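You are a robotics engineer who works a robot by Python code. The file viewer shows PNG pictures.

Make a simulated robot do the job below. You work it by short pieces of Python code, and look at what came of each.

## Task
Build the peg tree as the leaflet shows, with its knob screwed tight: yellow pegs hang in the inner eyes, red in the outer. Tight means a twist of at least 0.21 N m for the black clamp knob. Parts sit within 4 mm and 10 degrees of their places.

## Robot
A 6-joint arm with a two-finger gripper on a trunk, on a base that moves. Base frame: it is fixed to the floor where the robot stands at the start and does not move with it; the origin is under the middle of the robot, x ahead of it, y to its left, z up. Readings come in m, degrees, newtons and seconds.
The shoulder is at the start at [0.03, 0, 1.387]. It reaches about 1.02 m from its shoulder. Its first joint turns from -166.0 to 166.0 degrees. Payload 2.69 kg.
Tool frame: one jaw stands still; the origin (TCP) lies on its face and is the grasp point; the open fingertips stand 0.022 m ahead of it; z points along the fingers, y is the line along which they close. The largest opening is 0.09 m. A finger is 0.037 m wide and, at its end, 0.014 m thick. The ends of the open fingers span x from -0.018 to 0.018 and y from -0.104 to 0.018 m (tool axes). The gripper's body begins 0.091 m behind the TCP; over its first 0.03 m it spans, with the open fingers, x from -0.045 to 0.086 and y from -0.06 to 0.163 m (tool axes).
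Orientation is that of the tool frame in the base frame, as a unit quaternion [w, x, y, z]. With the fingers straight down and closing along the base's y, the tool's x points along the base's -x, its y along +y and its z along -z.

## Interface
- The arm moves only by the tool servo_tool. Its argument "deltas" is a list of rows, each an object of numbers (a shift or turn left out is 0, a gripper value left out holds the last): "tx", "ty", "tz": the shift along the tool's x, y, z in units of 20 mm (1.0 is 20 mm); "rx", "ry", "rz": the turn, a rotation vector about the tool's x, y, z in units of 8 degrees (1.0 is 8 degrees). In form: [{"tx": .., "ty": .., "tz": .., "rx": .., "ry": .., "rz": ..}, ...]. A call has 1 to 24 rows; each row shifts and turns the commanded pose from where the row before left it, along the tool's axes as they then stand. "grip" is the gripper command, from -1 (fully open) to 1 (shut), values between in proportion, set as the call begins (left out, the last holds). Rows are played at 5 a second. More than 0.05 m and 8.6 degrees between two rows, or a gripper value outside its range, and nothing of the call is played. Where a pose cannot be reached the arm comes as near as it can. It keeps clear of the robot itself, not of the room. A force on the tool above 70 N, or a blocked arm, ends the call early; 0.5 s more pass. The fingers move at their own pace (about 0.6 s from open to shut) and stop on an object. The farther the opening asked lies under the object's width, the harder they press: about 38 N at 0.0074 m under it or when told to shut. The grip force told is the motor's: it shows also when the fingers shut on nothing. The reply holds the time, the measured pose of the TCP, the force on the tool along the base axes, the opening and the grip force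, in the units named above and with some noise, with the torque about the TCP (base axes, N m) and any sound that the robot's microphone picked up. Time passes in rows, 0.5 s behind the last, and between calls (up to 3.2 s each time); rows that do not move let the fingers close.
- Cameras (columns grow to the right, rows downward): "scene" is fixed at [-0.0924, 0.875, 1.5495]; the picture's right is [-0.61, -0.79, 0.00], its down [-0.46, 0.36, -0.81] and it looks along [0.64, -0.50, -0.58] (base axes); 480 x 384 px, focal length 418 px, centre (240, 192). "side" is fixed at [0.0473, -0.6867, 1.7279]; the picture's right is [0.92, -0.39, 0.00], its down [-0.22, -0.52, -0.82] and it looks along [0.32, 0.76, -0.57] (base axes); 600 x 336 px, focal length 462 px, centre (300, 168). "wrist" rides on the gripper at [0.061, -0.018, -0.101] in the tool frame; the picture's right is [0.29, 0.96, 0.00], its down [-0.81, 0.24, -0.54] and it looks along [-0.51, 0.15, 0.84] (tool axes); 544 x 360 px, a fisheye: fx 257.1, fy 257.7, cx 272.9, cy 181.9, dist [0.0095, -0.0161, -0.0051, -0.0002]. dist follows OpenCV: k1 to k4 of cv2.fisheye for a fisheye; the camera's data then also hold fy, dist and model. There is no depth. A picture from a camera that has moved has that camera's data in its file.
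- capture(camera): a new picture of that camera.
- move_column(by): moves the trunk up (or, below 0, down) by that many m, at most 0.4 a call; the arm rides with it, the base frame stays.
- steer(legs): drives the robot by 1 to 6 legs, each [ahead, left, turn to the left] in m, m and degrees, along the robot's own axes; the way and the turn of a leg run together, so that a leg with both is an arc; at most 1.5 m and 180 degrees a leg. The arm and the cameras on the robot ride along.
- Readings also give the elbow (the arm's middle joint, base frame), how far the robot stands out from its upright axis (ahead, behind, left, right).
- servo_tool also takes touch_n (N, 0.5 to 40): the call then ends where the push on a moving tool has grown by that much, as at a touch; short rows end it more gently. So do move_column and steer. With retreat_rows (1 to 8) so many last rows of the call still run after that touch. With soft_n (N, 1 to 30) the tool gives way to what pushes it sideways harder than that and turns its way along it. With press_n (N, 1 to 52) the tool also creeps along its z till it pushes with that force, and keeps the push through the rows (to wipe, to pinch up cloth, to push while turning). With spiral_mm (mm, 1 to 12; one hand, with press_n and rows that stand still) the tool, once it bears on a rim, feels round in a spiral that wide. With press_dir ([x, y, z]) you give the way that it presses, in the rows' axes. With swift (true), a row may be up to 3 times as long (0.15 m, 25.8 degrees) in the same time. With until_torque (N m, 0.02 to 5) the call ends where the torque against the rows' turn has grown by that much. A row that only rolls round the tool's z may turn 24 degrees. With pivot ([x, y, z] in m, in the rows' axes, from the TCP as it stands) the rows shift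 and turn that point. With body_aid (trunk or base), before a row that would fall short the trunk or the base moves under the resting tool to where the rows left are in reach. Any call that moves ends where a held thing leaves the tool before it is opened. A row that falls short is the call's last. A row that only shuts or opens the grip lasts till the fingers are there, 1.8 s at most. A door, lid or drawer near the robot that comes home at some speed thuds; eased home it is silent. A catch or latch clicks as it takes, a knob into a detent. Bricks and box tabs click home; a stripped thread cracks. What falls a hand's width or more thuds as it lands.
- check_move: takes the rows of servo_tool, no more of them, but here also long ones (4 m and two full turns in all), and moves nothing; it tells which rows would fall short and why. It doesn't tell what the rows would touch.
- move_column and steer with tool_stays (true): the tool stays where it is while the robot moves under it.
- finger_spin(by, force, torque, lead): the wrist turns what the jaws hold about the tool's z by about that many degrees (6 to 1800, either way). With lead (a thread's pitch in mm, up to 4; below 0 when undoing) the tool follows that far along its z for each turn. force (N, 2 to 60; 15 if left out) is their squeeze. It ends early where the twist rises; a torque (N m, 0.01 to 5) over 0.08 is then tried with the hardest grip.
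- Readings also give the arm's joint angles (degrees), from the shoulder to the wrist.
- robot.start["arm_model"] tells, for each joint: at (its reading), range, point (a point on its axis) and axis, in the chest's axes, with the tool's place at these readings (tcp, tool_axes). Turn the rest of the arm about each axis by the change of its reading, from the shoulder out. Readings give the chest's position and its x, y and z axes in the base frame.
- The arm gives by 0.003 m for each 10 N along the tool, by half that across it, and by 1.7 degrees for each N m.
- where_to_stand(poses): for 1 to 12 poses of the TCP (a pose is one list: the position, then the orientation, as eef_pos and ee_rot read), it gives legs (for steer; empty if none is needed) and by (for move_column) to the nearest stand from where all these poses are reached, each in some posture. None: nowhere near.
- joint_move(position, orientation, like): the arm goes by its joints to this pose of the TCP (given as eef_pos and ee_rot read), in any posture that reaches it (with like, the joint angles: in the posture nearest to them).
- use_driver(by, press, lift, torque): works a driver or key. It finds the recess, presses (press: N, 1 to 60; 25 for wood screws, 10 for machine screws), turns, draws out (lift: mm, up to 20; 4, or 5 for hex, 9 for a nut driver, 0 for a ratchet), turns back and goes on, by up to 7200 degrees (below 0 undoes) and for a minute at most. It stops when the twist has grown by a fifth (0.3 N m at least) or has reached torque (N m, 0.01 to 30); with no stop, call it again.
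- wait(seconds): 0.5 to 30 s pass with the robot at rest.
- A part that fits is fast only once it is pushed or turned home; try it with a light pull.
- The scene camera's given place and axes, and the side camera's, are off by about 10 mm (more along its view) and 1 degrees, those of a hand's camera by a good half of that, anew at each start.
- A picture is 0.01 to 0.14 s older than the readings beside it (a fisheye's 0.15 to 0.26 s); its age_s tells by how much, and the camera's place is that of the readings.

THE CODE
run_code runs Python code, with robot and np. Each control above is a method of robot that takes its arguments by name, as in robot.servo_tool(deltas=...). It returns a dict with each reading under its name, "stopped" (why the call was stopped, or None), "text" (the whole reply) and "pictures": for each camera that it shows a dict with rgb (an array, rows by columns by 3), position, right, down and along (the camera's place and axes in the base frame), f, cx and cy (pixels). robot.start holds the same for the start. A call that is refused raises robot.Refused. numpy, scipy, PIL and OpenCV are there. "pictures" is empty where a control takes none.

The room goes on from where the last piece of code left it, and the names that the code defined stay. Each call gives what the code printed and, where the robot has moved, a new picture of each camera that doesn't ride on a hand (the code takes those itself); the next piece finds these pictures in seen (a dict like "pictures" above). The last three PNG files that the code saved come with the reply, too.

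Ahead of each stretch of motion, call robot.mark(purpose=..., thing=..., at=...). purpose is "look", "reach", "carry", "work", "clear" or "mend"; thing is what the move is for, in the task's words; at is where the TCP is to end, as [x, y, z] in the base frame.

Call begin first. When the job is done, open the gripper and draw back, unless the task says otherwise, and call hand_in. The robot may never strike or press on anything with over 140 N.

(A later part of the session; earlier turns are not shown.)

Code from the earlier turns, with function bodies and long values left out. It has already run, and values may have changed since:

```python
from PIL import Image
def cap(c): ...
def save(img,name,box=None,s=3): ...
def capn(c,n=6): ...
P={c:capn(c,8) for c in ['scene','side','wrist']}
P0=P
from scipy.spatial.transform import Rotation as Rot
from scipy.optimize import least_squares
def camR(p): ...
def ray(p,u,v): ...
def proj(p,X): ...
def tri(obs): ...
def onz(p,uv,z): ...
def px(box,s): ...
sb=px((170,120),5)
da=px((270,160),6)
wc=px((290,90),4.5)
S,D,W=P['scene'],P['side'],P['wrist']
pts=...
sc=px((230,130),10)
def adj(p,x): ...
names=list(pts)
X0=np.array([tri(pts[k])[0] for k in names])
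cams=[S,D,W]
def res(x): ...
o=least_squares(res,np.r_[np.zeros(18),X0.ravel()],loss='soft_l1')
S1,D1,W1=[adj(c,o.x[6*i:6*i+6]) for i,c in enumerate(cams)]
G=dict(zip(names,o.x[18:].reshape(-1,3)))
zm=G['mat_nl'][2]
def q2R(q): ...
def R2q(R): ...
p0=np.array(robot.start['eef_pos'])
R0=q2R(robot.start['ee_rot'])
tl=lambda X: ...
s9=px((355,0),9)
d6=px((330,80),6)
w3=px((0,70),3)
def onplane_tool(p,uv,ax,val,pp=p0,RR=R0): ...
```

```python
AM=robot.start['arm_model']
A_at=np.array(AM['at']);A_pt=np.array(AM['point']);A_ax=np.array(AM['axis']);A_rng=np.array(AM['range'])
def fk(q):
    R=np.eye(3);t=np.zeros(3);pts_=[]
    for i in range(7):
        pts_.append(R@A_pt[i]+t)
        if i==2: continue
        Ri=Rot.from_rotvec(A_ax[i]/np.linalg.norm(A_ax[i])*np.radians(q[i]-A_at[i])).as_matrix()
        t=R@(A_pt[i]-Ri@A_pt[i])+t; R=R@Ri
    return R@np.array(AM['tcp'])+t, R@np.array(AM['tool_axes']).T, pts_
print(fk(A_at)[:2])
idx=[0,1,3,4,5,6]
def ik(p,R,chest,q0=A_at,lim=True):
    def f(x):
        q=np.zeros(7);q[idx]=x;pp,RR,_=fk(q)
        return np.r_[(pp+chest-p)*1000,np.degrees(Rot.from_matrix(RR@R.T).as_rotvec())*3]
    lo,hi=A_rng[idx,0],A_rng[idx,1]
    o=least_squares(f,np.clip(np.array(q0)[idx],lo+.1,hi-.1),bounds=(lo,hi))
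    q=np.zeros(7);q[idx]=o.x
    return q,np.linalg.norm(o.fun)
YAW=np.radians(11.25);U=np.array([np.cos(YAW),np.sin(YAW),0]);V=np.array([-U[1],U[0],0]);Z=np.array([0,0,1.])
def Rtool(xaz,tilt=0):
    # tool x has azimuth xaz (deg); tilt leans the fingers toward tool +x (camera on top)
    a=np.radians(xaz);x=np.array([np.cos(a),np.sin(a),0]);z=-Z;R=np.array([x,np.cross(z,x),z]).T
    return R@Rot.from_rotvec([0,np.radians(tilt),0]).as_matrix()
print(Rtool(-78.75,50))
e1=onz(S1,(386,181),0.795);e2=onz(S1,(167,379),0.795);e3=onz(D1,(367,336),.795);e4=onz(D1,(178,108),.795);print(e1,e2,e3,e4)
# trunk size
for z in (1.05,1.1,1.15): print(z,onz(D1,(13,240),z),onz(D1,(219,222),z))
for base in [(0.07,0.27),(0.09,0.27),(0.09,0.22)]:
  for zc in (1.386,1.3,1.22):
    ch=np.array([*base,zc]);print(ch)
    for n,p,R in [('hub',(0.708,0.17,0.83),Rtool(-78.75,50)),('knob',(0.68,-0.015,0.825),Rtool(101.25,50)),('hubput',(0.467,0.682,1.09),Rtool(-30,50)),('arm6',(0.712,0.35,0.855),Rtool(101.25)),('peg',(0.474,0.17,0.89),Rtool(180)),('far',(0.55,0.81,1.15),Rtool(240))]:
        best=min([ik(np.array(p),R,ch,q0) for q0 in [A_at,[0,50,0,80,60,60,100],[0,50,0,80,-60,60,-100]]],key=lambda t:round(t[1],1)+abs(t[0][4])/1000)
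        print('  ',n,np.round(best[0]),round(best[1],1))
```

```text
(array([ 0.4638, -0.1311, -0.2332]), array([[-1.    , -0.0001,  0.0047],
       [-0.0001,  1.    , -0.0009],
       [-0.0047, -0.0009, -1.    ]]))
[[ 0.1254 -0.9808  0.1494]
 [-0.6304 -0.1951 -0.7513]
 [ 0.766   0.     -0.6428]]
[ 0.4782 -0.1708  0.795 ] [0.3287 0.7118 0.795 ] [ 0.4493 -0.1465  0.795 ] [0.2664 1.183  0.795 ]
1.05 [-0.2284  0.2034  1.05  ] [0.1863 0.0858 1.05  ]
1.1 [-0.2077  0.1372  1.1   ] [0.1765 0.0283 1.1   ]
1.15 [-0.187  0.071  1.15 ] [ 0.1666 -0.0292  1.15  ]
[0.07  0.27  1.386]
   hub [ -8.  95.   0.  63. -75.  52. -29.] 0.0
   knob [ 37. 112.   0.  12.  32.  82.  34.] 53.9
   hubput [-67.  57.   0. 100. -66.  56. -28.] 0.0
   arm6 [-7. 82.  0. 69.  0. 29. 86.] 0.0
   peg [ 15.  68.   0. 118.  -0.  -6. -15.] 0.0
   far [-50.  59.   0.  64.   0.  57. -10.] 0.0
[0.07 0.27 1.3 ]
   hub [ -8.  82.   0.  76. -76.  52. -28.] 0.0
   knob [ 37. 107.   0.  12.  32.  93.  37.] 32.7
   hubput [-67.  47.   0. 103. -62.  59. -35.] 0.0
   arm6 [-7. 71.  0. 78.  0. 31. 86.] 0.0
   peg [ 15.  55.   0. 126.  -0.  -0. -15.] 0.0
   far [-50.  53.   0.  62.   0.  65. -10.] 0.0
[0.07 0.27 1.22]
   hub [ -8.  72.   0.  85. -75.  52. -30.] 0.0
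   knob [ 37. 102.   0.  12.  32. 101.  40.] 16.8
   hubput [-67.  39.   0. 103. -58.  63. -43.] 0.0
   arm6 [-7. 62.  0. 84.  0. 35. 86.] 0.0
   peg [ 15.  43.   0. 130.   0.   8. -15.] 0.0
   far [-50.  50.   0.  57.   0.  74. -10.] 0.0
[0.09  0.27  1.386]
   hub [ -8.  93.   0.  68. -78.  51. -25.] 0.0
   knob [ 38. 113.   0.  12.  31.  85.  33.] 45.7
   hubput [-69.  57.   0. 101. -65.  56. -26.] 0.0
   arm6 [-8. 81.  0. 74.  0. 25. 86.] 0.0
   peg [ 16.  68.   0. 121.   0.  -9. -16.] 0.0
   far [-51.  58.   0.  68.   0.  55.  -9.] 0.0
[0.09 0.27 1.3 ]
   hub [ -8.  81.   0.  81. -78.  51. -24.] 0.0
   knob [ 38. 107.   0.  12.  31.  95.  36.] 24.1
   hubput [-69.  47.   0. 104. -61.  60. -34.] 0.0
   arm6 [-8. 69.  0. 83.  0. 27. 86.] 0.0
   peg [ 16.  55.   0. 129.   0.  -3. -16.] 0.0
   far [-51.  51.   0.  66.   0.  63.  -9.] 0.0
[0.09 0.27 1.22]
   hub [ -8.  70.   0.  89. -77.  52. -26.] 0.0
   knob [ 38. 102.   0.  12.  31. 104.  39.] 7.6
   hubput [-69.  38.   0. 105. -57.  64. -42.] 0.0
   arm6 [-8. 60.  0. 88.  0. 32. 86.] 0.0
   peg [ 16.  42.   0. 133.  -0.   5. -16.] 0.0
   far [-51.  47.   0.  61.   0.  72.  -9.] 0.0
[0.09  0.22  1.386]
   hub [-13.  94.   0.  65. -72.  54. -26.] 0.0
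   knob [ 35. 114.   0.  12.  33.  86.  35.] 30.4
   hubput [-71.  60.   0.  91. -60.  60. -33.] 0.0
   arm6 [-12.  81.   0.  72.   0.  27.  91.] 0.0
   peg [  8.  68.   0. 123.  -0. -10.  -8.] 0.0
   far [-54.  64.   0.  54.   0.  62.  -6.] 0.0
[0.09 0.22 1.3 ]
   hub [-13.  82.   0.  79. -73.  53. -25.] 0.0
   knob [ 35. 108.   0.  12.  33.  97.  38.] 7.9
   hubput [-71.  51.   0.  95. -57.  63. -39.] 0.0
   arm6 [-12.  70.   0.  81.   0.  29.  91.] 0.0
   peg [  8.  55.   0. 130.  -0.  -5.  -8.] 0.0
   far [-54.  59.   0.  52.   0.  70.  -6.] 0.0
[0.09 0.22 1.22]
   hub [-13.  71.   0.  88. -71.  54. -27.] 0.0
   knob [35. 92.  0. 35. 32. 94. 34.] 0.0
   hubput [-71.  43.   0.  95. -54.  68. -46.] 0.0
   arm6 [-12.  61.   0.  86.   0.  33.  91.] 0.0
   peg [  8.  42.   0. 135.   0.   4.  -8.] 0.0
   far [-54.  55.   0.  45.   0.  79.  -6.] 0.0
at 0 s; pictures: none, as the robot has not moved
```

```python
from scipy.spatial.transform import Slerp
import pickle
ps=[cap('wrist') for _ in range(5)]
for p in ps: print(p['position'],p['along'],p['age_s'])
print(np.std([p['rgb'].astype(float) for p in ps],0).mean())
ST={'p':p0.copy(),'R':R0.copy(),'last':robot.start,'grip':-1}
LOG=[]
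def brief(r):
    print('t=%.1f'%r['time_s'],'pos',np.array(r['eef_pos']),'F',r['contact_force'],'T',r['wrist_torque'],'gap',r['finger_gap'],'gf',r['grip_force'],'stop',r['stopped'],'q',r.get('joint angles'))
    known=('time_s','eef_pos','ee_rot','contact_force','wrist_torque','finger_gap','grip_force','joint angles','elbow','trunk travel','robot x','stands out','chest ')
    for l in r['text'].split('\n'):
        if not l.startswith(known): print('   >',l)
def meas(r): return np.array(r['eef_pos']),q2R(r['ee_rot'])
def rows_from(poses,p=None,R=None):
    p=ST['p'] if p is None else p;R=ST['R'] if R is None else R;rows=[]
    for pn,Rn in poses:
        t=R.T@(pn-p)/0.02; w=np.degrees(Rot.from_matrix(R.T@Rn).as_rotvec())/8
        rows.append(dict(zip(['tx','ty','tz','rx','ry','rz'],[float(x) for x in np.r_[t,w]])));p,R=pn,Rn
    return rows
def path(way,step=0.04,astep=8.0,blend=0.03,p=None,R=None,nmin=1):
    """way: list of (p,R). Smooth path with rounded corners and eased ends."""
    p=ST['p'] if p is None else p;R=ST['R'] if R is None else R
    Ps=[np.array(p,float)]+[np.array(w[0],float) for w in way];Rs=[R]+[w[1] for w in way]
    L=[max(np.linalg.norm(Ps[i+1]-Ps[i])/step,np.degrees(Rot.from_matrix(Rs[i].T@Rs[i+1]).magnitude())/astep,1e-6) for i in range(len(way))]
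    s=np.r_[0,np.cumsum(L)];sl=Slerp(s,Rot.from_matrix(np.array(Rs)));Ps=np.array(Ps)
    def pos(t):
        for i in range(1,len(way)):
            l0=np.linalg.norm(Ps[i]-Ps[i-1]);l1=np.linalg.norm(Ps[i+1]-Ps[i])
            if min(l0,l1)<1e-6: continue
            b0=min(blend/l0,0.45)*L[i-1];b1=min(blend/l1,0.45)*L[i]
            if s[i]-b0<t<s[i]+b1:
                a=lin(s[i]-b0);c=lin(s[i]+b1);u=(t-s[i]+b0)/(b0+b1)
                return (1-u)**2*a+2*u*(1-u)*Ps[i]+u*u*c
        return lin(t)
    lin=lambda t:np.array([np.interp(t,s,Ps[:,k]) for k in range(3)])
    T=s[-1]
    if T<1.5 : n=max(nmin,int(np.ceil(T-1e-6)));w=np.ones(n)
    else:
        n=max(int(np.ceil(T+1.0)),nmin);w=np.ones(n);w[0]=w[-1]=0.5
    ts=np.minimum(np.cumsum(w)/w.sum()*T,T)
    return [(pos(t),sl(t).as_matrix()) for t in ts]
def gripval(gap): return float(np.clip(1-2*gap/0.09,-1,1))
def play(poses,grip=None,quiet=False,**kw):
    r=None
    nch=int(np.ceil(len(poses)/24));sz=int(np.ceil(len(poses)/nch))
    for i in range(0,len(poses),sz):
        ch=poses[i:i+sz];a=dict(deltas=rows_from(ch),**kw)
        if grip is not None: a['grip']=grip;ST['grip']=grip
        r=robot.servo_tool(**a);ST['last']=r;LOG.append(r['text'])
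        if r['stopped'] or any(k in kw for k in('press_n','soft_n')):
            ST['p'],ST['R']=meas(r)
            if r['stopped']: break
        else: ST['p'],ST['R']=ch[-1]
    if not quiet:
        brief(r);pm,Rm=meas(r);print('   err mm',(pm-poses[-1][0])*1000,'deg',np.degrees(Rot.from_matrix(Rm@poses[-1][1].T).as_rotvec()))
    return r
def chk(poses):
    out=[]
    st=max(1,int(np.ceil(len(poses)/23)));sub=poses[st-1::st]
    if sub[-1] is not poses[-1]: sub=sub+[poses[-1]]
    print(robot.check_move(deltas=rows_from(sub))['text'])
VIEWS={}
def snap(name,n=4):
    ps=[cap('wrist') for _ in range(n)]
    p=dict(ps[-1]);p['rgb']=np.mean([q['rgb'].astype(np.float32) for q in ps],0)
    p['position']=np.mean([q['position'] for q in ps],0)
    p['right'],p['down'],p['along']=Rot.from_matrix([camR(q) for q in ps]).mean().as_matrix().T
    p['tool']=meas(ST['last']);p['cmd']=(ST['p'].copy(),ST['R'].copy());p['gap']=ST['last']['finger_gap']
    VIEWS[name]=p;return p
snap('start')
Rk=Rtool(101.25,55)
pk=np.array([0.679,-0.012,0.828])-0.008*V
pre=pk-0.11*Rk[:,2]
print(pre,ik(pre,Rk,np.array([0.003,0,1.2]),[0,50,0,80,60,60,60]),ik(pk,Rk,np.array([0.003,0,1.2]),[0,50,0,80,60,60,60]))
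print(robot.where_to_stand(poses=[list(pre)+R2q(Rk),list(pk)+R2q(Rk)]))
```

```text
[ 0.4084 -0.1512  1.2506] [ 0.5126  0.1551 -0.8445] 0.228
[ 0.4084 -0.1512  1.2506] [ 0.5126  0.1551 -0.8445] 0.228
[ 0.4084 -0.1512  1.2506] [ 0.5126  0.1551 -0.8445] 0.228
[ 0.4084 -0.1512  1.2506] [ 0.5126  0.1551 -0.8445] 0.228
[ 0.4084 -0.1512  1.2506] [ 0.5126  0.1551 -0.8445] 0.228
4.236230890462225
[ 0.6981 -0.1082  0.8911] (array([ 23.0655,  97.261 ,   0.    ,  11.5998,  44.4033, 104.1115,  54.0039]), np.float64(2.1752074985684016)) (array([17.098 , 88.8373,  0.    , 40.5641, 46.2344, 86.473 , 43.0868]), np.float64(1.7908043760892298e-11))
{'stopped': None, 'text': 'legs: [[0.15, -0.075, 0.0]]\nby: -0.2', 'legs': [[0.15, -0.075, 0.0]], 'by': -0.2, 'pictures': {}}
at 0 s; pictures: scene, side
```

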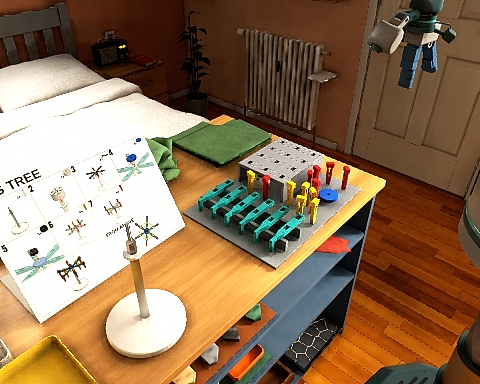

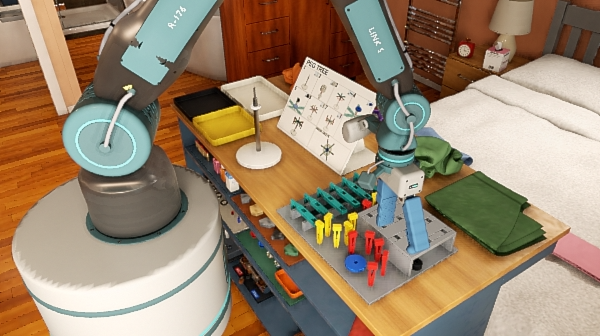

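```python
robot.mark(purpose='reach',thing='black clamp knob',at=[float(x) for x in pk])
def sync(r):
    ST['last']=r;ST['p'],ST['R']=meas(r);LOG.append(r['text']);print(r['text'])
sync(robot.steer(legs=[[0.11,0,0]]))
v=snap('s1');save(v['rgb'],'a.png',None,2)
if not ST['last']['stopped']:
    sync(robot.move_column(by=-0.13))
    v=snap('s2');save(v['rgb'],'b.png',None,2)
for k,v in VIEWS.items(): print(k,(v['position']-v['tool'][0])@v['tool'][1],(v['tool'][1].T@camR(v))[:,2])
```

```text
time_s: 1.9
eef_pos: [0.5781, -0.1313, 1.1493]
ee_rot: [0.0, 0.0, 1.0, 0.0]
contact_force: [0.4, -0.2, -0.2]
wrist_torque: [-0.01, -0.05, 0.01]
finger_gap: 0.0902
grip_force: 0.0
joint angles: [16.8, 32.8, 0.0, 120.5, 0.1, 26.6, -16.9]
elbow: [0.3797, -0.071, 1.7064]
trunk travel left (down, up): [-0.455, 0.085]
robot x, y, heading: [0.1086, 0.0011, -0.0]
stands out: [0.529, 0.27, 0.27, 0.27]
chest position: [0.1104, -0.0005, 1.3866]
chest axes: [[1.0, 0.0009, -0.0026], [-0.0009, 1.0, 0.0007], [0.0026, -0.0007, 1.0]]
time_s: 4.0
eef_pos: [0.5783, -0.1322, 1.0201]
ee_rot: [0.0, 0.0, 1.0, 0.0]
contact_force: [-0.2, 0.3, -0.1]
wrist_torque: [-0.01, 0.04, -0.01]
finger_gap: 0.0902
grip_force: 0.0
joint angles: [16.8, 32.8, 0.0, 120.4, 0.1, 26.7, -16.9]
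elbow: [0.3801, -0.0732, 1.5793]
trunk travel left (down, up): [-0.325, 0.215]
robot x, y, heading: [0.1085, 0.0011, -0.0]
stands out: [0.529, 0.27, 0.27, 0.27]
chest position: [0.1115, -0.0016, 1.2565]
chest axes: [[1.0, 0.0009, -0.0027], [-0.0009, 1.0, 0.0007], [0.0027, -0.0007, 1.0]]
start [ 0.062  -0.0184 -0.1012] [-0.5123  0.1578  0.8442]
s1 [ 0.0613 -0.019  -0.1022] [-0.5117  0.1554  0.845 ]
s2 [ 0.0608 -0.0182 -0.1008] [-0.513   0.1552  0.8442]
at 4 s; pictures: scene, side, a.png, b.png
```

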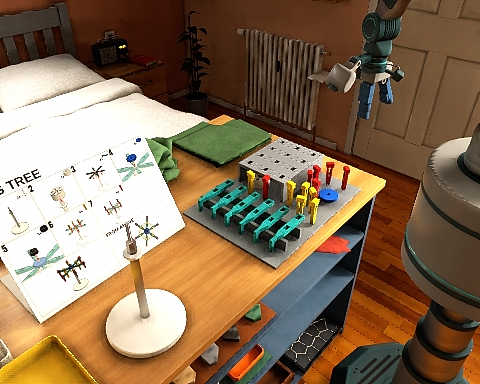

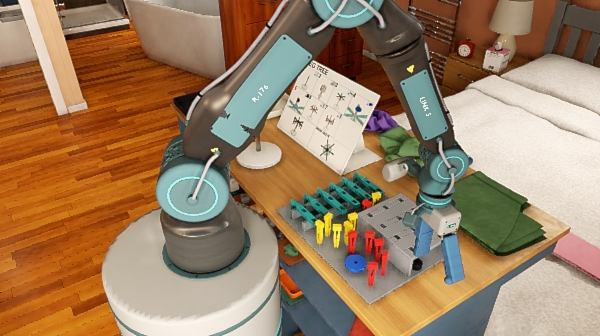

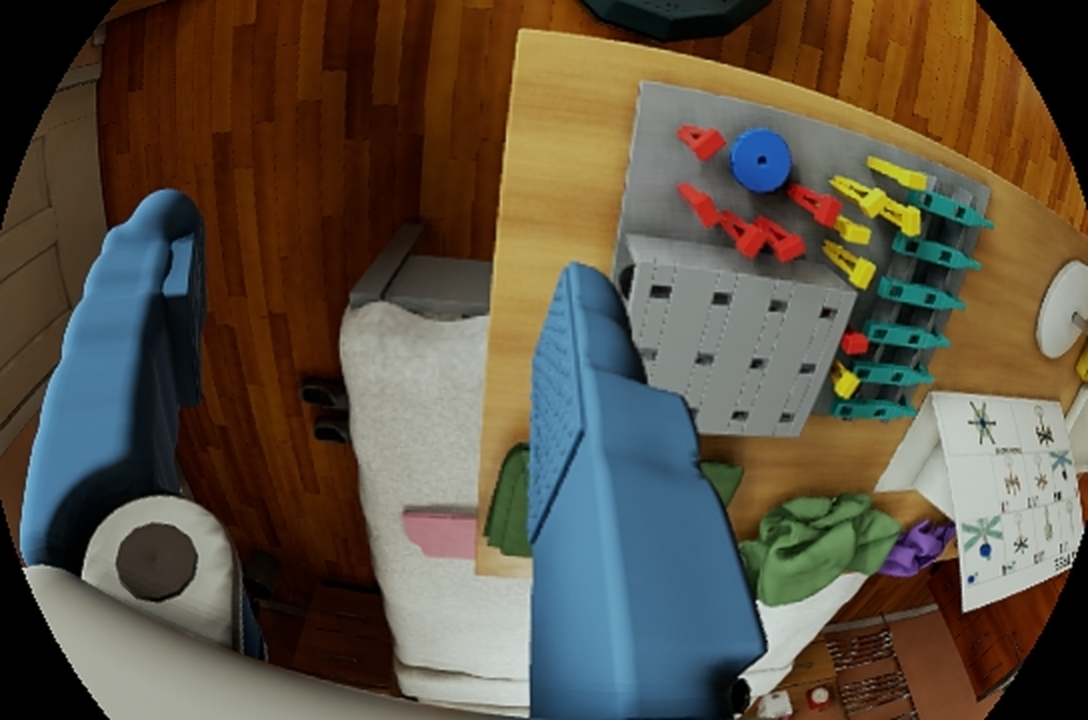

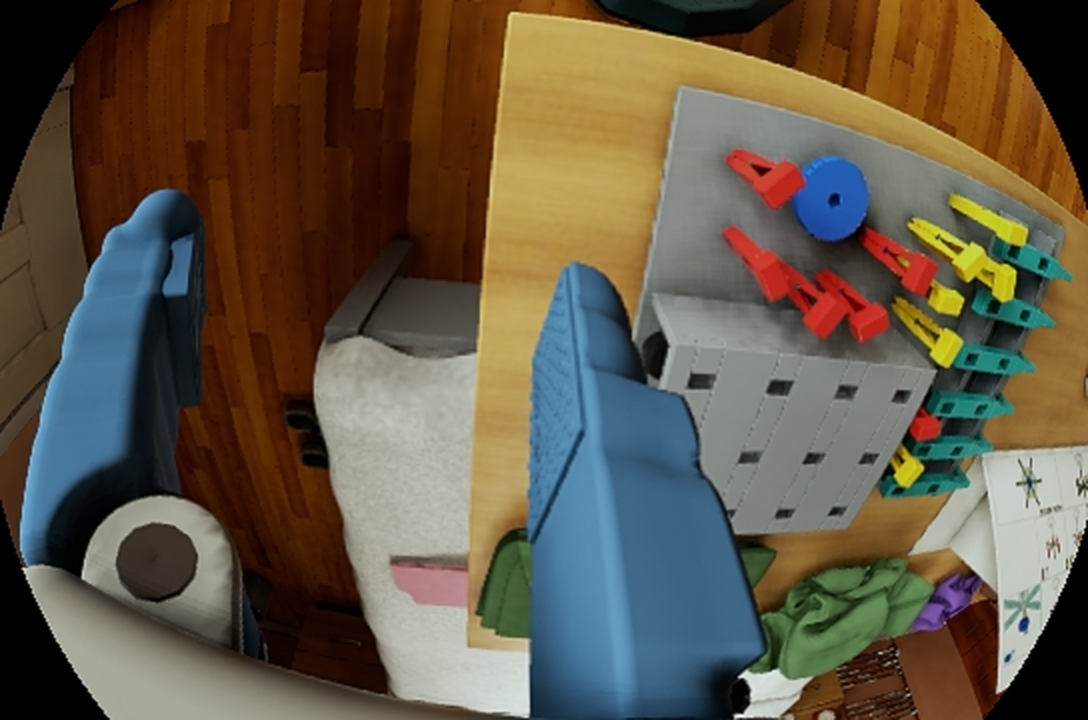

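```python
for k,v in VIEWS.items(): print(k,v['position'],v['along'],v['right'])
pre=pk-0.115*Rk[:,2]
ps=path([(pre,Rk)],astep=7.5);chk(ps)
r=play(ps,grip=gripval(0.05))
v=snap('k1');save(v['rgb'],'a.png',None,2.5)
print(v['position'],(v['position']-v['tool'][0])@v['tool'][1],(v['position']-v['cmd'][0])@v['cmd'][1])
```

```text
start [ 0.4084 -0.1512  1.2506] [ 0.5126  0.1551 -0.8445] [-0.2888  0.9574  0.0006]
s1 [ 0.5168 -0.1503  1.2515] [ 0.5117  0.1554 -0.845 ] [-0.2879  0.9577  0.0017]
s2 [ 0.5175 -0.1504  1.1209] [ 0.513   0.1552 -0.8442] [-0.2883  0.9576  0.0009]
every row is in reach
t=8.0 pos [ 0.6988 -0.1102  0.8934] F [0.5, -0.1, -0.2] T [-0.01, 0.0, 0.04] gap 0.05 gf 0.1 stop None q [26.8, 78.0, 0.0, 63.9, 40.6, 82.0, 29.0]
   > joints allow a turn about the tool's z of: [140.0, -200.0]
   err mm [-0.1387  2.0387 -0.5613] deg [ 0.0759 -0.1451  0.2985]
[ 0.6895 -0.1604  0.9992] [ 0.0596 -0.0189 -0.0994] [ 0.0602 -0.0187 -0.0975]
at 8 s; pictures: scene, side, a.png
```

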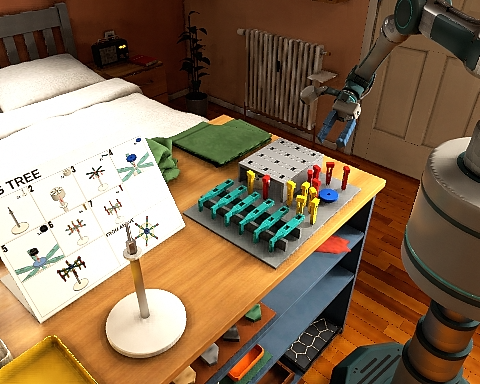

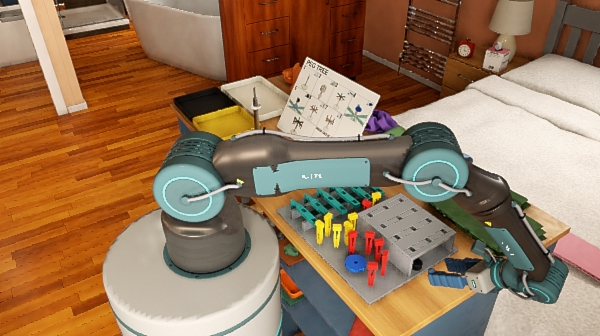

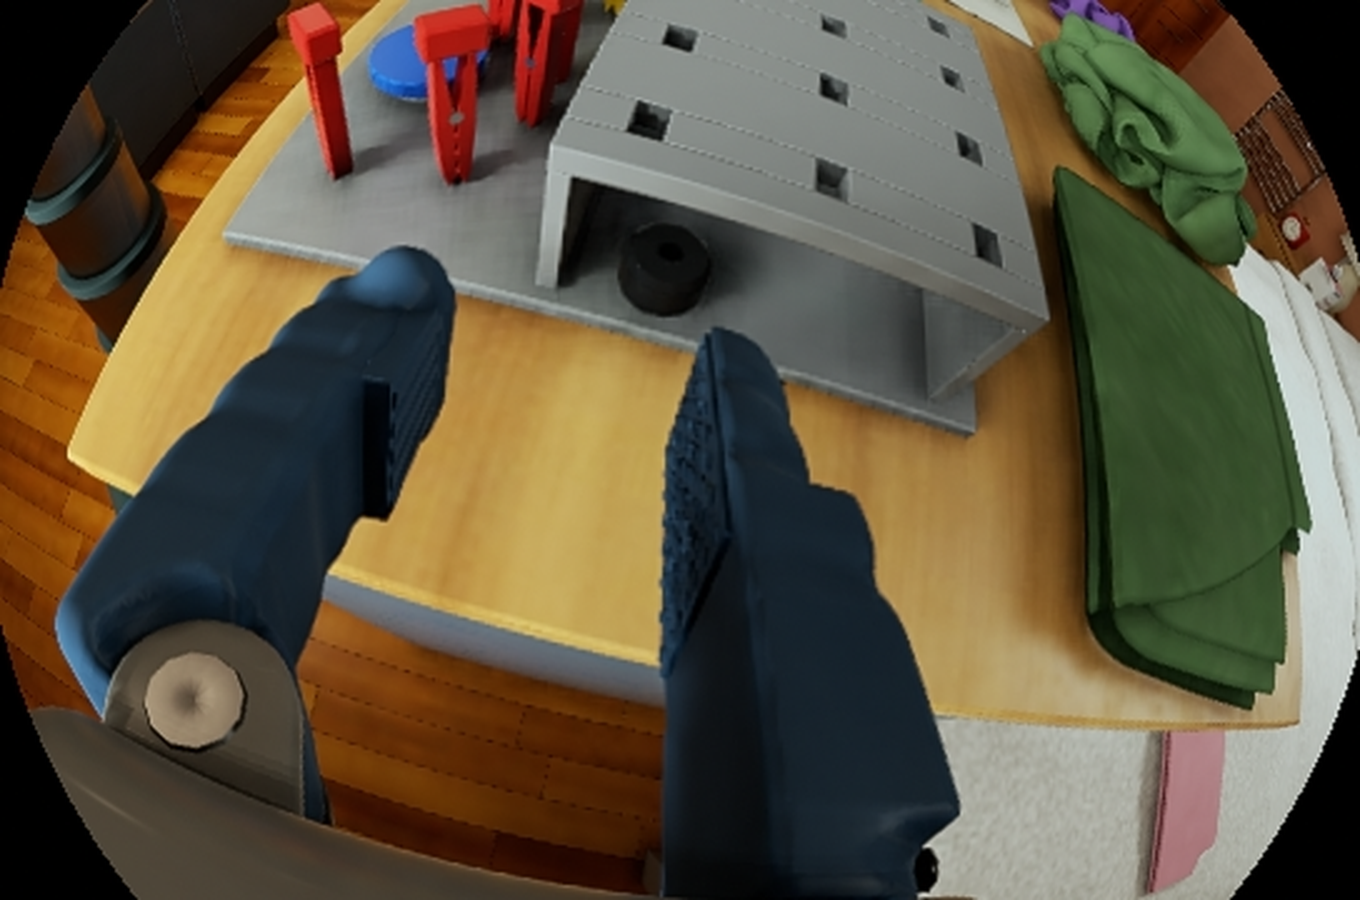

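```python
p=cap('wrist');print(p['position'],p['along'],VIEWS['k1']['position'],VIEWS['k1']['along'])
from PIL import ImageDraw
def grid(img,name,box,s,step=10,gam=1.0):
    a=np.clip(255*(np.asarray(img,float)/255)**gam,0,255)
    im=Image.fromarray(a.astype(np.uint8)).crop(box);im=im.resize((int(im.width*s),int(im.height*s)),Image.BICUBIC)
    im.save(name);return im
grid(VIEWS['k1']['rgb'],'a.png',(200,0,430,190),6,gam=0.7)
grid(VIEWS['s2']['rgb'],'b.png',(310,30,544,280),5)
grid(VIEWS['s1']['rgb'],'c.png',(290,30,510,230),6)
```

```text
[ 0.6895 -0.1604  0.9992] [ 0.0739  0.4222 -0.9034] [ 0.6895 -0.1604  0.9992] [ 0.074   0.4222 -0.9035]
at 8 s; pictures: a.png, b.png, c.png
```

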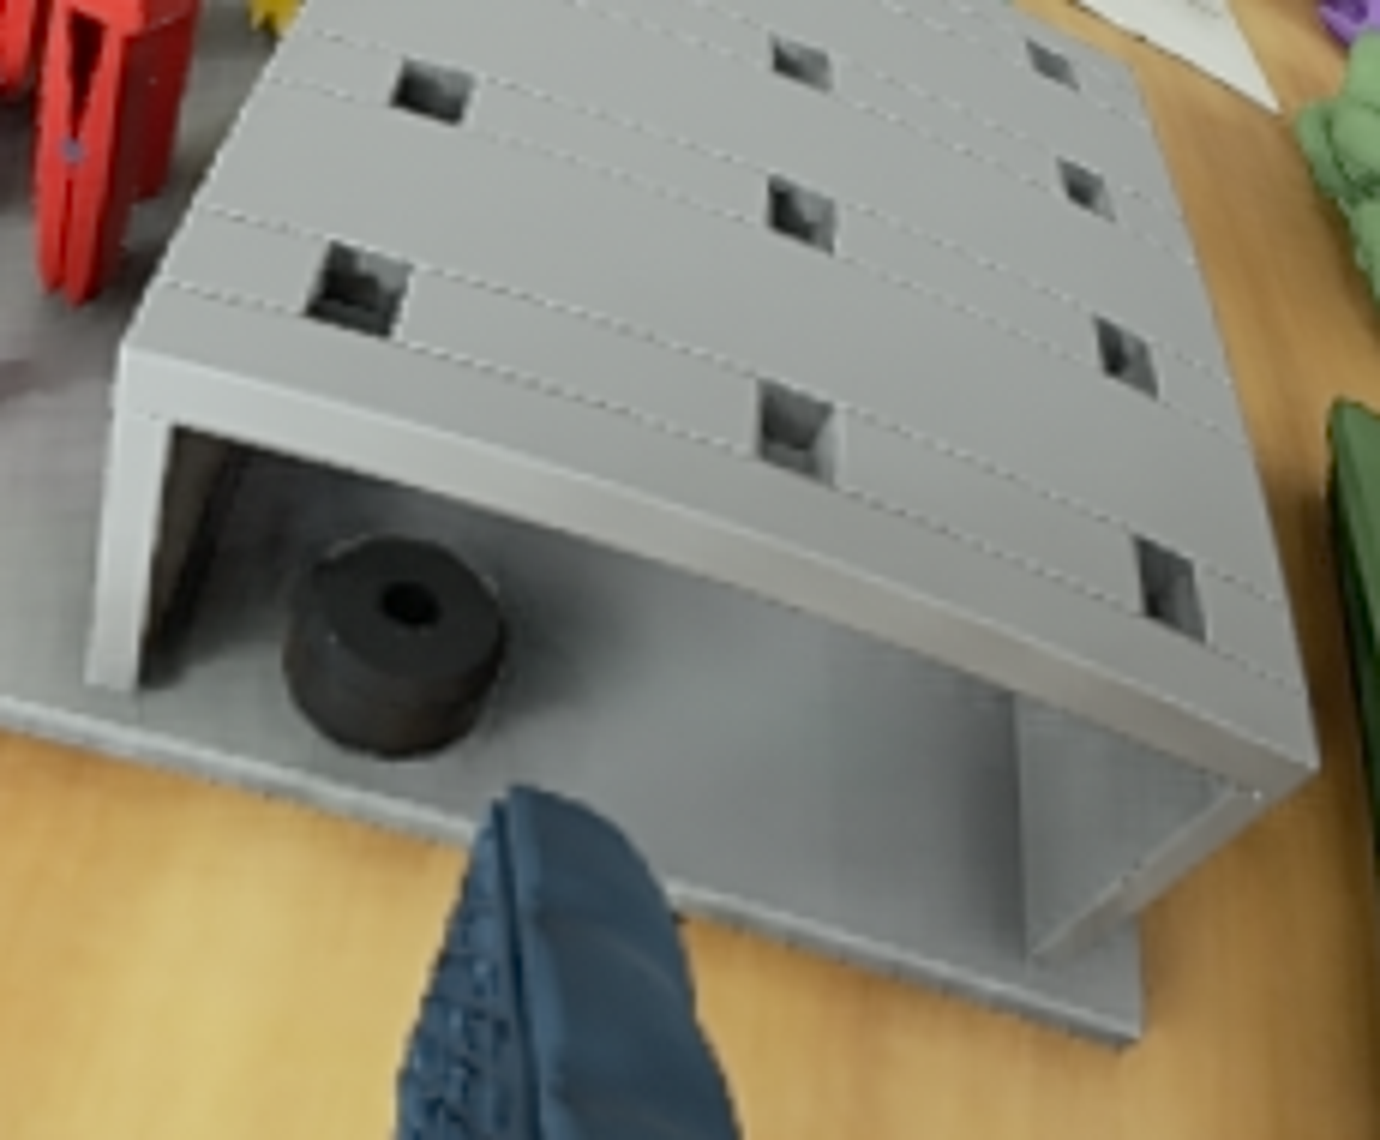

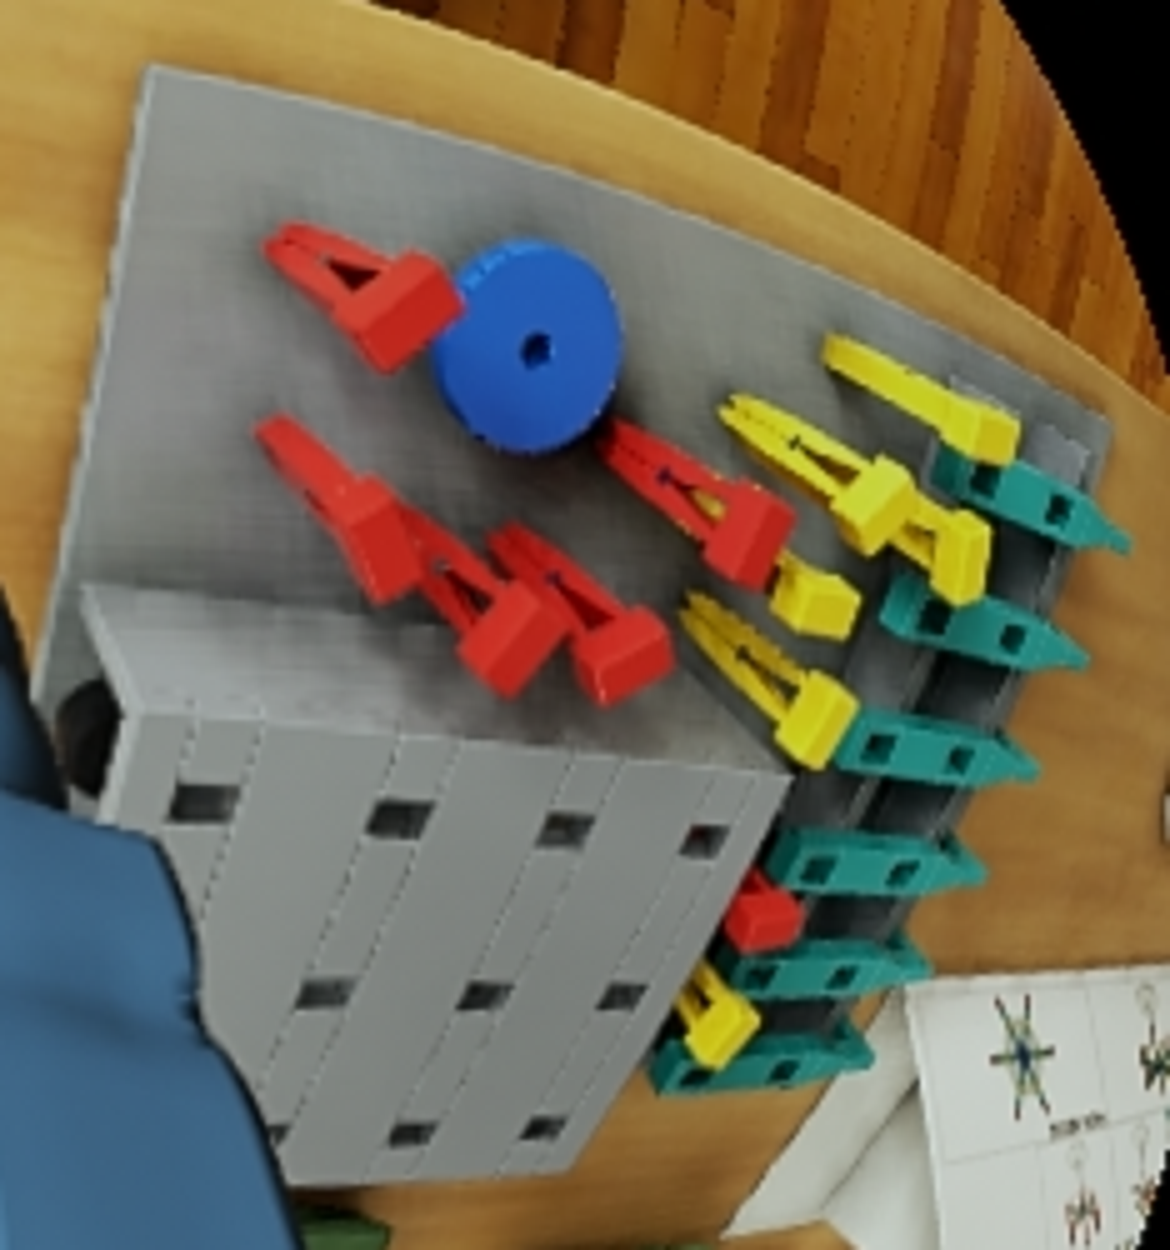

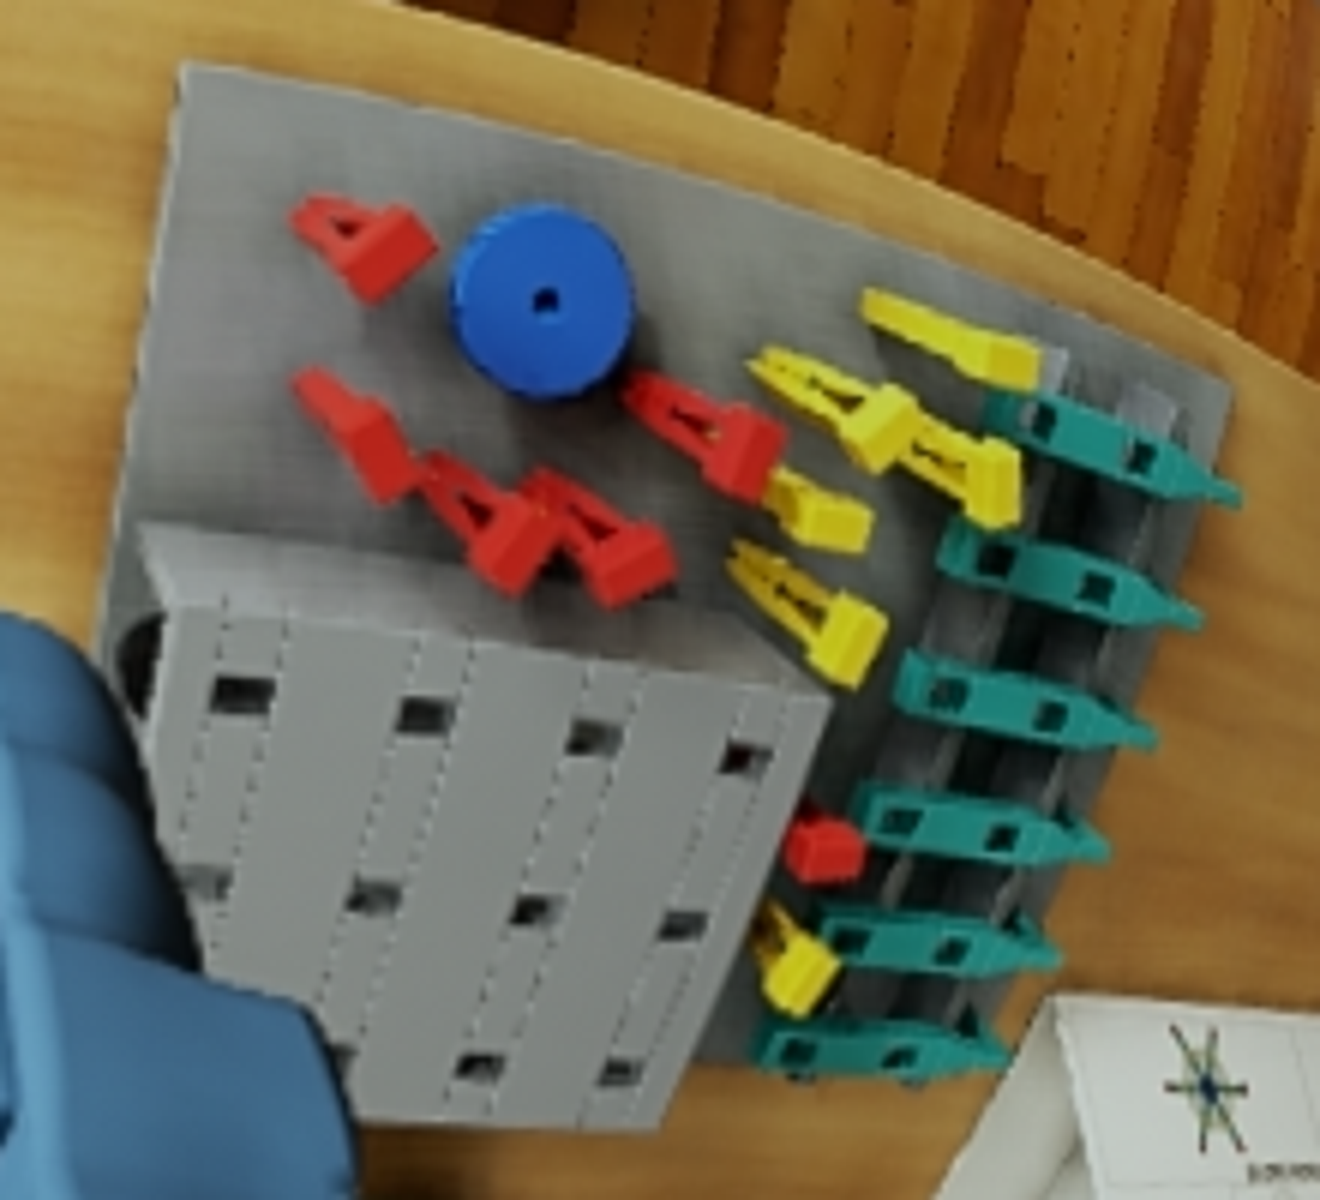

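```python
from scipy import ndimage as ndi
CT=np.array([0.061,-0.018,-0.101])
CR=Rot.from_matrix([v['tool'][1].T@camR(v) for v in VIEWS.values()]).mean().as_matrix();print(CR)
def wcam(v,he,dv=None):
    q=dict(v);R=camR(v);pos=v['position']+R@he[:3];R=R@Rot.from_rotvec(he[3:6]).as_matrix()
    if dv is not None: pos=pos+dv[:3];R=Rot.from_rotvec(dv[3:6]).as_matrix()@R
    q['position']=pos;q['right'],q['down'],q['along']=R.T
    if len(he)>6: q['f']=v['f']*(1+he[6]);q['fy']=v['fy']*(1+he[6])
    return q
class Par:
    def __init__(s): s.n=[];s.v={};s.pri={}
    def add(s,k,v,sig=None,mu=None):
        if k not in s.v: s.n.append(k)
        s.v[k]=np.array(v,float)
        if sig is not None: s.pri[k]=(np.array(v if mu is None else mu,float),np.array(sig,float))
    def pack(s,free): return np.concatenate([np.atleast_1d(s.v[k]) for k in free])
    def unpack(s,x,free):
        d=dict(s.v);i=0
        for k in free:
            n=np.size(s.v[k]);d[k]=x[i:i+n] if np.ndim(s.v[k]) else x[i];i+=n
        return d
    def fit(s,fun,free,loss='soft_l1',show=True,nfev=40):
        def f(x):
            d=s.unpack(x,free);r=np.ravel(fun(d))
            if loss!='linear': r=np.sign(r)*np.sqrt(np.log1p(r*r/2.0)*2.0) if loss=='cauchy' else np.sign(r)*np.sqrt(2*(np.sqrt(1+r*r)-1))
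            return np.concatenate([r]+[np.atleast_1d((d[k]-s.pri[k][0])/s.pri[k][1]) for k in free if k in s.pri])
        o=least_squares(f,s.pack(free),x_scale='jac',max_nfev=nfev)
        s.v=s.unpack(o.x,free)
        try: sd=np.sqrt(np.diag(np.linalg.pinv(o.jac.T@o.jac)))
        except: sd=0*o.x
        s.sd={k:v for k,v in s.unpack(sd,free).items() if k in free}
        if show:
            print('rms',np.sqrt(np.mean(np.ravel(fun(s.v))**2)))
            for k in free: print('  ',k,np.round(s.v[k],5),'+-',np.round(s.sd[k],5))
M=Par()
M.add('he',np.zeros(6),[.004]*3+[.008]*3)
M.add('rk',[0.6342,-0.0362,YAW]);M.add('zt',0.872);M.add('zm',0.798)
M.add('L',[0.17,0.208]);M.add('pitch',[0.056,0.055]);M.add('hole',[0.012,0.016],[.003,.003]);M.add('th',[0.01,0.008],[.003,.003]);M.add('mat',[-0.137,-0.007,0.18,0.43]);M.add('mt',0.004,0.002)
for k in VIEWS: M.add('dv_'+k,np.zeros(6),[.0005]*3+[.001]*3)
M.add('cS',o.x[:6] if False else np.zeros(6),[.008]*3+[.012]*3);M.add('cD',np.zeros(6),[.008]*3+[.012]*3)
def RK(d,u,v,z):
    x,y,a=d['rk'];return np.array([x+u*np.cos(a)-v*np.sin(a),y+u*np.sin(a)+v*np.cos(a),z+0*u]).T
def holec(d,i,j): return d['L'][0]/2+(i-1)*d['pitch'][0],d['L'][1]/2+(j-1.5)*d['pitch'][1]
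def mp(d,n):
    Lu,Lv=d['L'];zt=d['zt'];zm=d['zm'];t,w=d['th'];m=d['mat']
    if isinstance(n,tuple): return RK(d,*holec(d,*n),zt)
    return RK(d,*{'nr':(0,0,zt),'fr':(Lu,0,zt),'fl':(Lu,Lv,zt),'nl':(0,Lv,zt),'ni':(w,0,zt-t),'fi':(Lu-w,0,zt-t),'nbo':(0,0,zm),'nbi':(w,0,zm),'fbi':(Lu-w,0,zm),'mnr':(m[0],m[1],zm),'mfr':(m[2],m[1],zm),'mnl':(m[0],m[3],zm)}[n])
def CAM(d,k):
    if k=='S': return adj(P0['scene'],d['cS'])
    if k=='D': return adj(P0['side'],d['cD'])
    return wcam(VIEWS[k],d['he'],d.get('dv_'+k))
a=px((200,0),6);b=px((310,30),5);c=px((290,30),6)
OB={'k1':{'nr':a(122,345),'fr':a(1318,768),'fl':a(1130,65),'ni':a(172,425),'nbo':a(85,685),'nbi':a(137,690),'fi':a(1236,788),'fbi':a(1030,955),'mfr':a(1141,1030),(0,0):a(360,289),(1,0):a(800,431),(2,0):a(1170,586),(0,1):a(434,92),(1,1):a(803,214),(2,1):a(1128,357),(1,2):a(802,63),(2,2):a(1086,189),(2,3):a(1051,62),'mnr':px((0,0),2.5)(224,236)},
's2':{'mnr':b(150,66),'mnl':b(1108,415),'nr':b(125,712),'nl':b(795,775),'fl':b(570,1170),'nbo':b(82,585),(0,0):b(205,803),(0,1):b(403,819),(0,2):b(567,831),(0,3):b(705,841),(1,1):b(326,994),(1,2):b(485,996),(1,3):b(622,996),(2,2):b(412,1134),(2,3):b(543,1129)},
's1':{'mnr':c(183,63),'mnl':c(1232,385),'nr':c(168,603),'nl':c(833,700),'fl':c(658,1133),'nbo':c(138,522),(0,0):c(244,694),(0,1):c(426,717),(0,2):c(595,738),(0,3):c(747,757),(1,1):c(376,898),(1,2):c(537,912),(1,3):c(683,925),(2,2):c(481,1068),(2,3):c(620,1072)},
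'start':{'mnl':wc(848,190),'mnr':wc(50,35),'nl':wc(503,463),'fl':wc(382,731),(0,3):wc(439,506),(0,2):wc(328,498),(1,3):wc(398,609),(1,2):wc(289,604),(2,3):wc(356,698)},
'S':{'mnl':sb(530,740),'mnr':sb(955,345),'nl':sb(578,312),'fl':sb(345,213),'fr':sb(550,88),(0,3):sc(520,465),(1,3):sc(357,392),(2,3):sc(201,322),(0,2):sc(630,387),(1,2):sc(469,317),(2,2):sc(314,251),(0,1):sc(735,313),(1,1):sc(574,247),(2,1):sc(422,184),(0,0):sc(834,244),(1,0):sc(675,181),(2,0):sc(523,120)},
'D':{'mnl':da(40,303),'mnr':da(597,865),'mfr':da(1128,540),'nl':da(527,322),'nr':da(850,592),'fr':da(1117,432),(0,3):da(598,331),(0,1):da(763,463),(2,0):da(1043,429),(2,1):da(951,361),(1,2):da(776,349)}}
def ptres(d):
    r=[]
    for k,ob in OB.items():
        c_=CAM(d,k);r.append((proj(c_,np.array([mp(d,n) for n in ob]))-np.array(list(ob.values()))).ravel()/0.4)
    return np.concatenate(r)
M.fit(ptres,[k for k in M.n if k not in('hole','mt')])
print('cam in tool',CT+CR@M.v['he'][:3])
```

```text
[[ 0.2885 -0.8089 -0.5123]
 [ 0.9575  0.2429  0.1557]
 [-0.0016 -0.5355  0.8446]]
rms 1.0925891341438172
   he [ 0.0054  0.0031 -0.0002 -0.0051  0.0013  0.0029] +- [0.0015 0.0008 0.0033 0.002  0.0019 0.0031]
   rk [ 0.6374 -0.0303  0.1986] +- [0.0016 0.002  0.0033]
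   zt 0.87049 +- 0.00286
   zm 0.79998 +- 0.00298
   L [0.1716 0.213 ] +- [0.0008 0.0009]
   pitch [0.061  0.0554] +- [0.0003 0.0002]
   th [0.0106 0.0073] +- [0.0004 0.0003]
   mat [-0.1406 -0.0064  0.1901  0.432 ] +- [0.0005 0.0004 0.0011 0.0018]
   dv_start [ 0.0001  0.0002  0.0002  0.0006 -0.0004 -0.0001] +- [0.0004 0.0004 0.0005 0.0008 0.0009 0.0009]
   dv_s1 [ 0.0003  0.0001 -0.0001 -0.0003 -0.0004  0.0002] +- [0.0004 0.0004 0.0005 0.0008 0.0009 0.0009]
   dv_s2 [-0.0003 -0.     -0.0004 -0.      0.0006 -0.    ] +- [0.0004 0.0004 0.0004 0.0009 0.0009 0.0009]
   dv_k1 [-0.0001 -0.0002  0.0003  0.0001  0.0002  0.0001] +- [0.0005 0.0005 0.0005 0.001  0.0009 0.0009]
   cS [-0.0053  0.002   0.0011  0.0005  0.0083  0.0015] +- [0.005  0.0057 0.0059 0.0042 0.0045 0.004 ]
   cD [ 0.0016 -0.0047  0.0048 -0.0013  0.0028  0.0004] +- [0.0052 0.0048 0.0056 0.004  0.0041 0.0037]
cam in tool [ 0.0602 -0.0121 -0.1028]
at 8 s; pictures: none, as the robot has not moved
```

```python
def IMG(k): return P0['scene']['rgb'] if k=='S' else P0['side']['rgb'] if k=='D' else VIEWS[k]['rgb']
def seg(A,B,n=8,m=0.08):
    t=np.linspace(m,1-m,n)[:,None];A=np.asarray(A,float);B=np.asarray(B,float);d=(B-A)/max(np.linalg.norm(B-A),1e-9)
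    return np.hstack([A+t*(B-A),np.tile(d,(n,1))])
def circ(C,r,a0=0,a1=360,n=24,R=np.eye(3)):
    a=np.radians(np.linspace(a0,a1,n,endpoint=False)+(a1-a0)/n/2);e=np.c_[np.cos(a),np.sin(a),0*a];t=np.c_[-np.sin(a),np.cos(a),0*a]
    return np.hstack([np.asarray(C)+r*e@R.T,t@R.T])
def cyl_edges(cam,C,r,h,R=np.eye(3),top=(0,360),bottom=True,sides=True,n=24):
    """C = centre of the bottom face; angles are relative to the direction toward the camera"""
    o=(cam['position']-C)@R;az=np.degrees(np.arctan2(o[1],o[0]));dd=np.hypot(o[0],o[1]);s=np.degrees(np.arccos(min(r/dd,1)))
    E=[]
    if top: E.append(circ(C+h*R[:,2],r,az+top[0],az+top[1],n,R))
    if bottom: E.append(circ(C,r,az-s+8,az+s-8,n//2,R))
    if sides:
        for a in (az-s,az+s):
            e=R@np.array([np.cos(np.radians(a)),np.sin(np.radians(a)),0]);E.append(seg(C+r*e,C+r*e+h*R[:,2],4,0.15))
    return np.vstack(E)
def find_edges(img,cam,E,w=2.5,sig=0.6,feat=None,thr=4.0,mask=None,prefer=0.5):
    uv=proj(cam,E[:,:3]);t=proj(cam,E[:,:3]+1e-4*E[:,3:6])-uv;t/=np.linalg.norm(t,axis=1,keepdims=True)+1e-12;nn=np.c_[-t[:,1],t[:,0]]
    I=np.asarray(img,float) if feat is None else feat(np.asarray(img,float))
    if I.ndim==2: I=I[...,None]
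    s=np.arange(-w-1,w+1.01,0.2);pr=0
    for a in (-1,0,1):
        xy=uv[:,None,:]+s[None,:,None]*nn[:,None,:]+a*0.8*t[:,None,:]
        pr=pr+np.stack([ndi.map_coordinates(I[...,c],[xy[...,1],xy[...,0]],order=1,mode='nearest') for c in range(I.shape[2])],-1)/3
    g=np.linalg.norm(ndi.gaussian_filter1d(pr,sig/0.2,axis=1,order=1,mode='nearest'),axis=-1)/0.2/np.sqrt(I.shape[2])
    pk_=(g[:,1:-1]>=g[:,:-2])&(g[:,1:-1]>g[:,2:])&(np.abs(s[1:-1])<=w)
    sc_=np.where(pk_,g[:,1:-1]*(1-prefer*(s[1:-1]/w)**2),0);j=sc_.argmax(1)+1;ii=np.arange(len(j))
    g0,g1,g2=g[ii,j-1],g[ii,j],g[ii,j+1];off=s[j]+0.2*0.5*(g0-g2)/np.minimum(g0-2*g1+g2,-1e-9)
    ok=(sc_.max(1)>0)&(g1>thr)&(uv[:,0]>2)&(uv[:,0]<I.shape[1]-3)&(uv[:,1]>2)&(uv[:,1]<I.shape[0]-3)
    if mask is not None: ok&=ndi.map_coordinates(mask.astype(float),[uv[:,1],uv[:,0]],order=0,mode='nearest')>0.5
    return uv+off[:,None]*nn,nn,ok
def overlay(k,cam,E,name,box=None,s=5,gam=1.0,found=None,pad=12,img=None):
    uv=proj(cam,E[:,:3]);I=IMG(k) if img is None else img
    if box is None: box=(int(max(uv[:,0].min()-pad,0)),int(max(uv[:,1].min()-pad,0)),int(min(uv[:,0].max()+pad,I.shape[1])),int(min(uv[:,1].max()+pad,I.shape[0])))
    if s is None: s=min(1100/(box[2]-box[0]),1000/(box[3]-box[1]),14)
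    a=np.clip(255*(np.asarray(I,float)/255)**gam,0,255)
    im=Image.fromarray(a.astype(np.uint8)).crop(box);im=im.resize((int(im.width*s),int(im.height*s)),Image.BICUBIC)
    dr=ImageDraw.Draw(im)
    def dots(uv,col,r):
        for u,v in uv:
            x=(u-box[0]+.5)*s;y=(v-box[1]+.5)*s;dr.ellipse([x-r,y-r,x+r,y+r],fill=col)
    dots(uv,(255,0,255),2)
    if found is not None: dots(found,(0,255,0),1.5)
    if name: im.save(name);print(name,'box',box,'s',round(s,2))
    return im
def montage(ims,name,H=None):
    H=H or max(i.height for i in ims);W_=sum(i.width for i in ims);m=Image.new('RGB',(W_,H));x=0
    for i in ims: m.paste(i,(x,0));x+=i.width
    m.save(name)
def efit(M,model,views,free,ws=(3,2,1.5),extra=None,show=True,masks=None,sigp=0.4,**kw):
    """model(d,k,cam)->edge samples"""
    for it,w in enumerate(ws):
        F={}
        for k in views:
            c=CAM(M.v,k);E=model(M.v,k,c)
            m=masks(k) if masks else None
            F[k]=find_edges(IMG(k),c,E,w,mask=m,**kw)
            if E.shape[1]>6: F[k]=(F[k][0],F[k][1],F[k][2]&(E[:,6]>0.5))
        def fun(d):
            r=[]
            for k in views:
                c=CAM(d,k);q,nn,ok=F[k];r.append(np.sum((proj(c,model(d,k,c)[ok,:3])-q[ok])*nn[ok],1)/sigp)
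            if extra: r.append(extra(d))
            return np.concatenate(r)
        M.fit(fun,free,loss='cauchy',show=show and it==len(ws)-1,nfev=15)
    if show: print('  used',{k:(int(F[k][2].sum()),len(F[k][2])) for k in views})
    return F
M.add('knob',[0.676,-0.006]);M.add('kd',[0.016,0.02])
def knobm(d,k,c):
    C=np.r_[d['knob'],d['zm']]
    return cyl_edges(c,C,d['kd'][0],d['kd'][1],top=(70,290),n=24)
X=onz(CAM(M.v,'k1'),a(410,603),M.v['zm']+0.02);M.v['knob']=X[:2];print(X)
F=efit(M,knobm,['k1'],['knob','kd'],ws=(4,3,2))
c=CAM(M.v,'k1');E=np.vstack([knobm(M.v,'k1',c),circ(np.r_[M.v['knob'],M.v['zm']+M.v['kd'][1]],0.004)])
overlay('k1',c,E,'a.png',s=None,gam=0.6)
montage([overlay(k,CAM(M.v,k),knobm(M.v,k,CAM(M.v,k)),None,s=10,gam=.6) for k in ('s2','s1','D')],'b.png')
dk=np.r_[M.v['knob'],0]-RK(M.v,0,0,0);print('knob u,v',dk@U,dk@V)
grid(VIEWS['k1']['rgb'],'c.png',(240,110,400,360),5,gam=0.5)
```

```text
[ 0.6779 -0.0057  0.82  ]
rms 0.8978904004236182
   knob [ 0.678 -0.005] +- [0.0001 0.0003]
   kd [0.0167 0.0149] +- [0.0001 0.0005]
  used {'k1': (38, 44)}
a.png box (234, 77, 296, 138) s 14
knob u,v 0.044754080087059146 0.016975836848762606
at 8 s; pictures: a.png, b.png, c.png
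```

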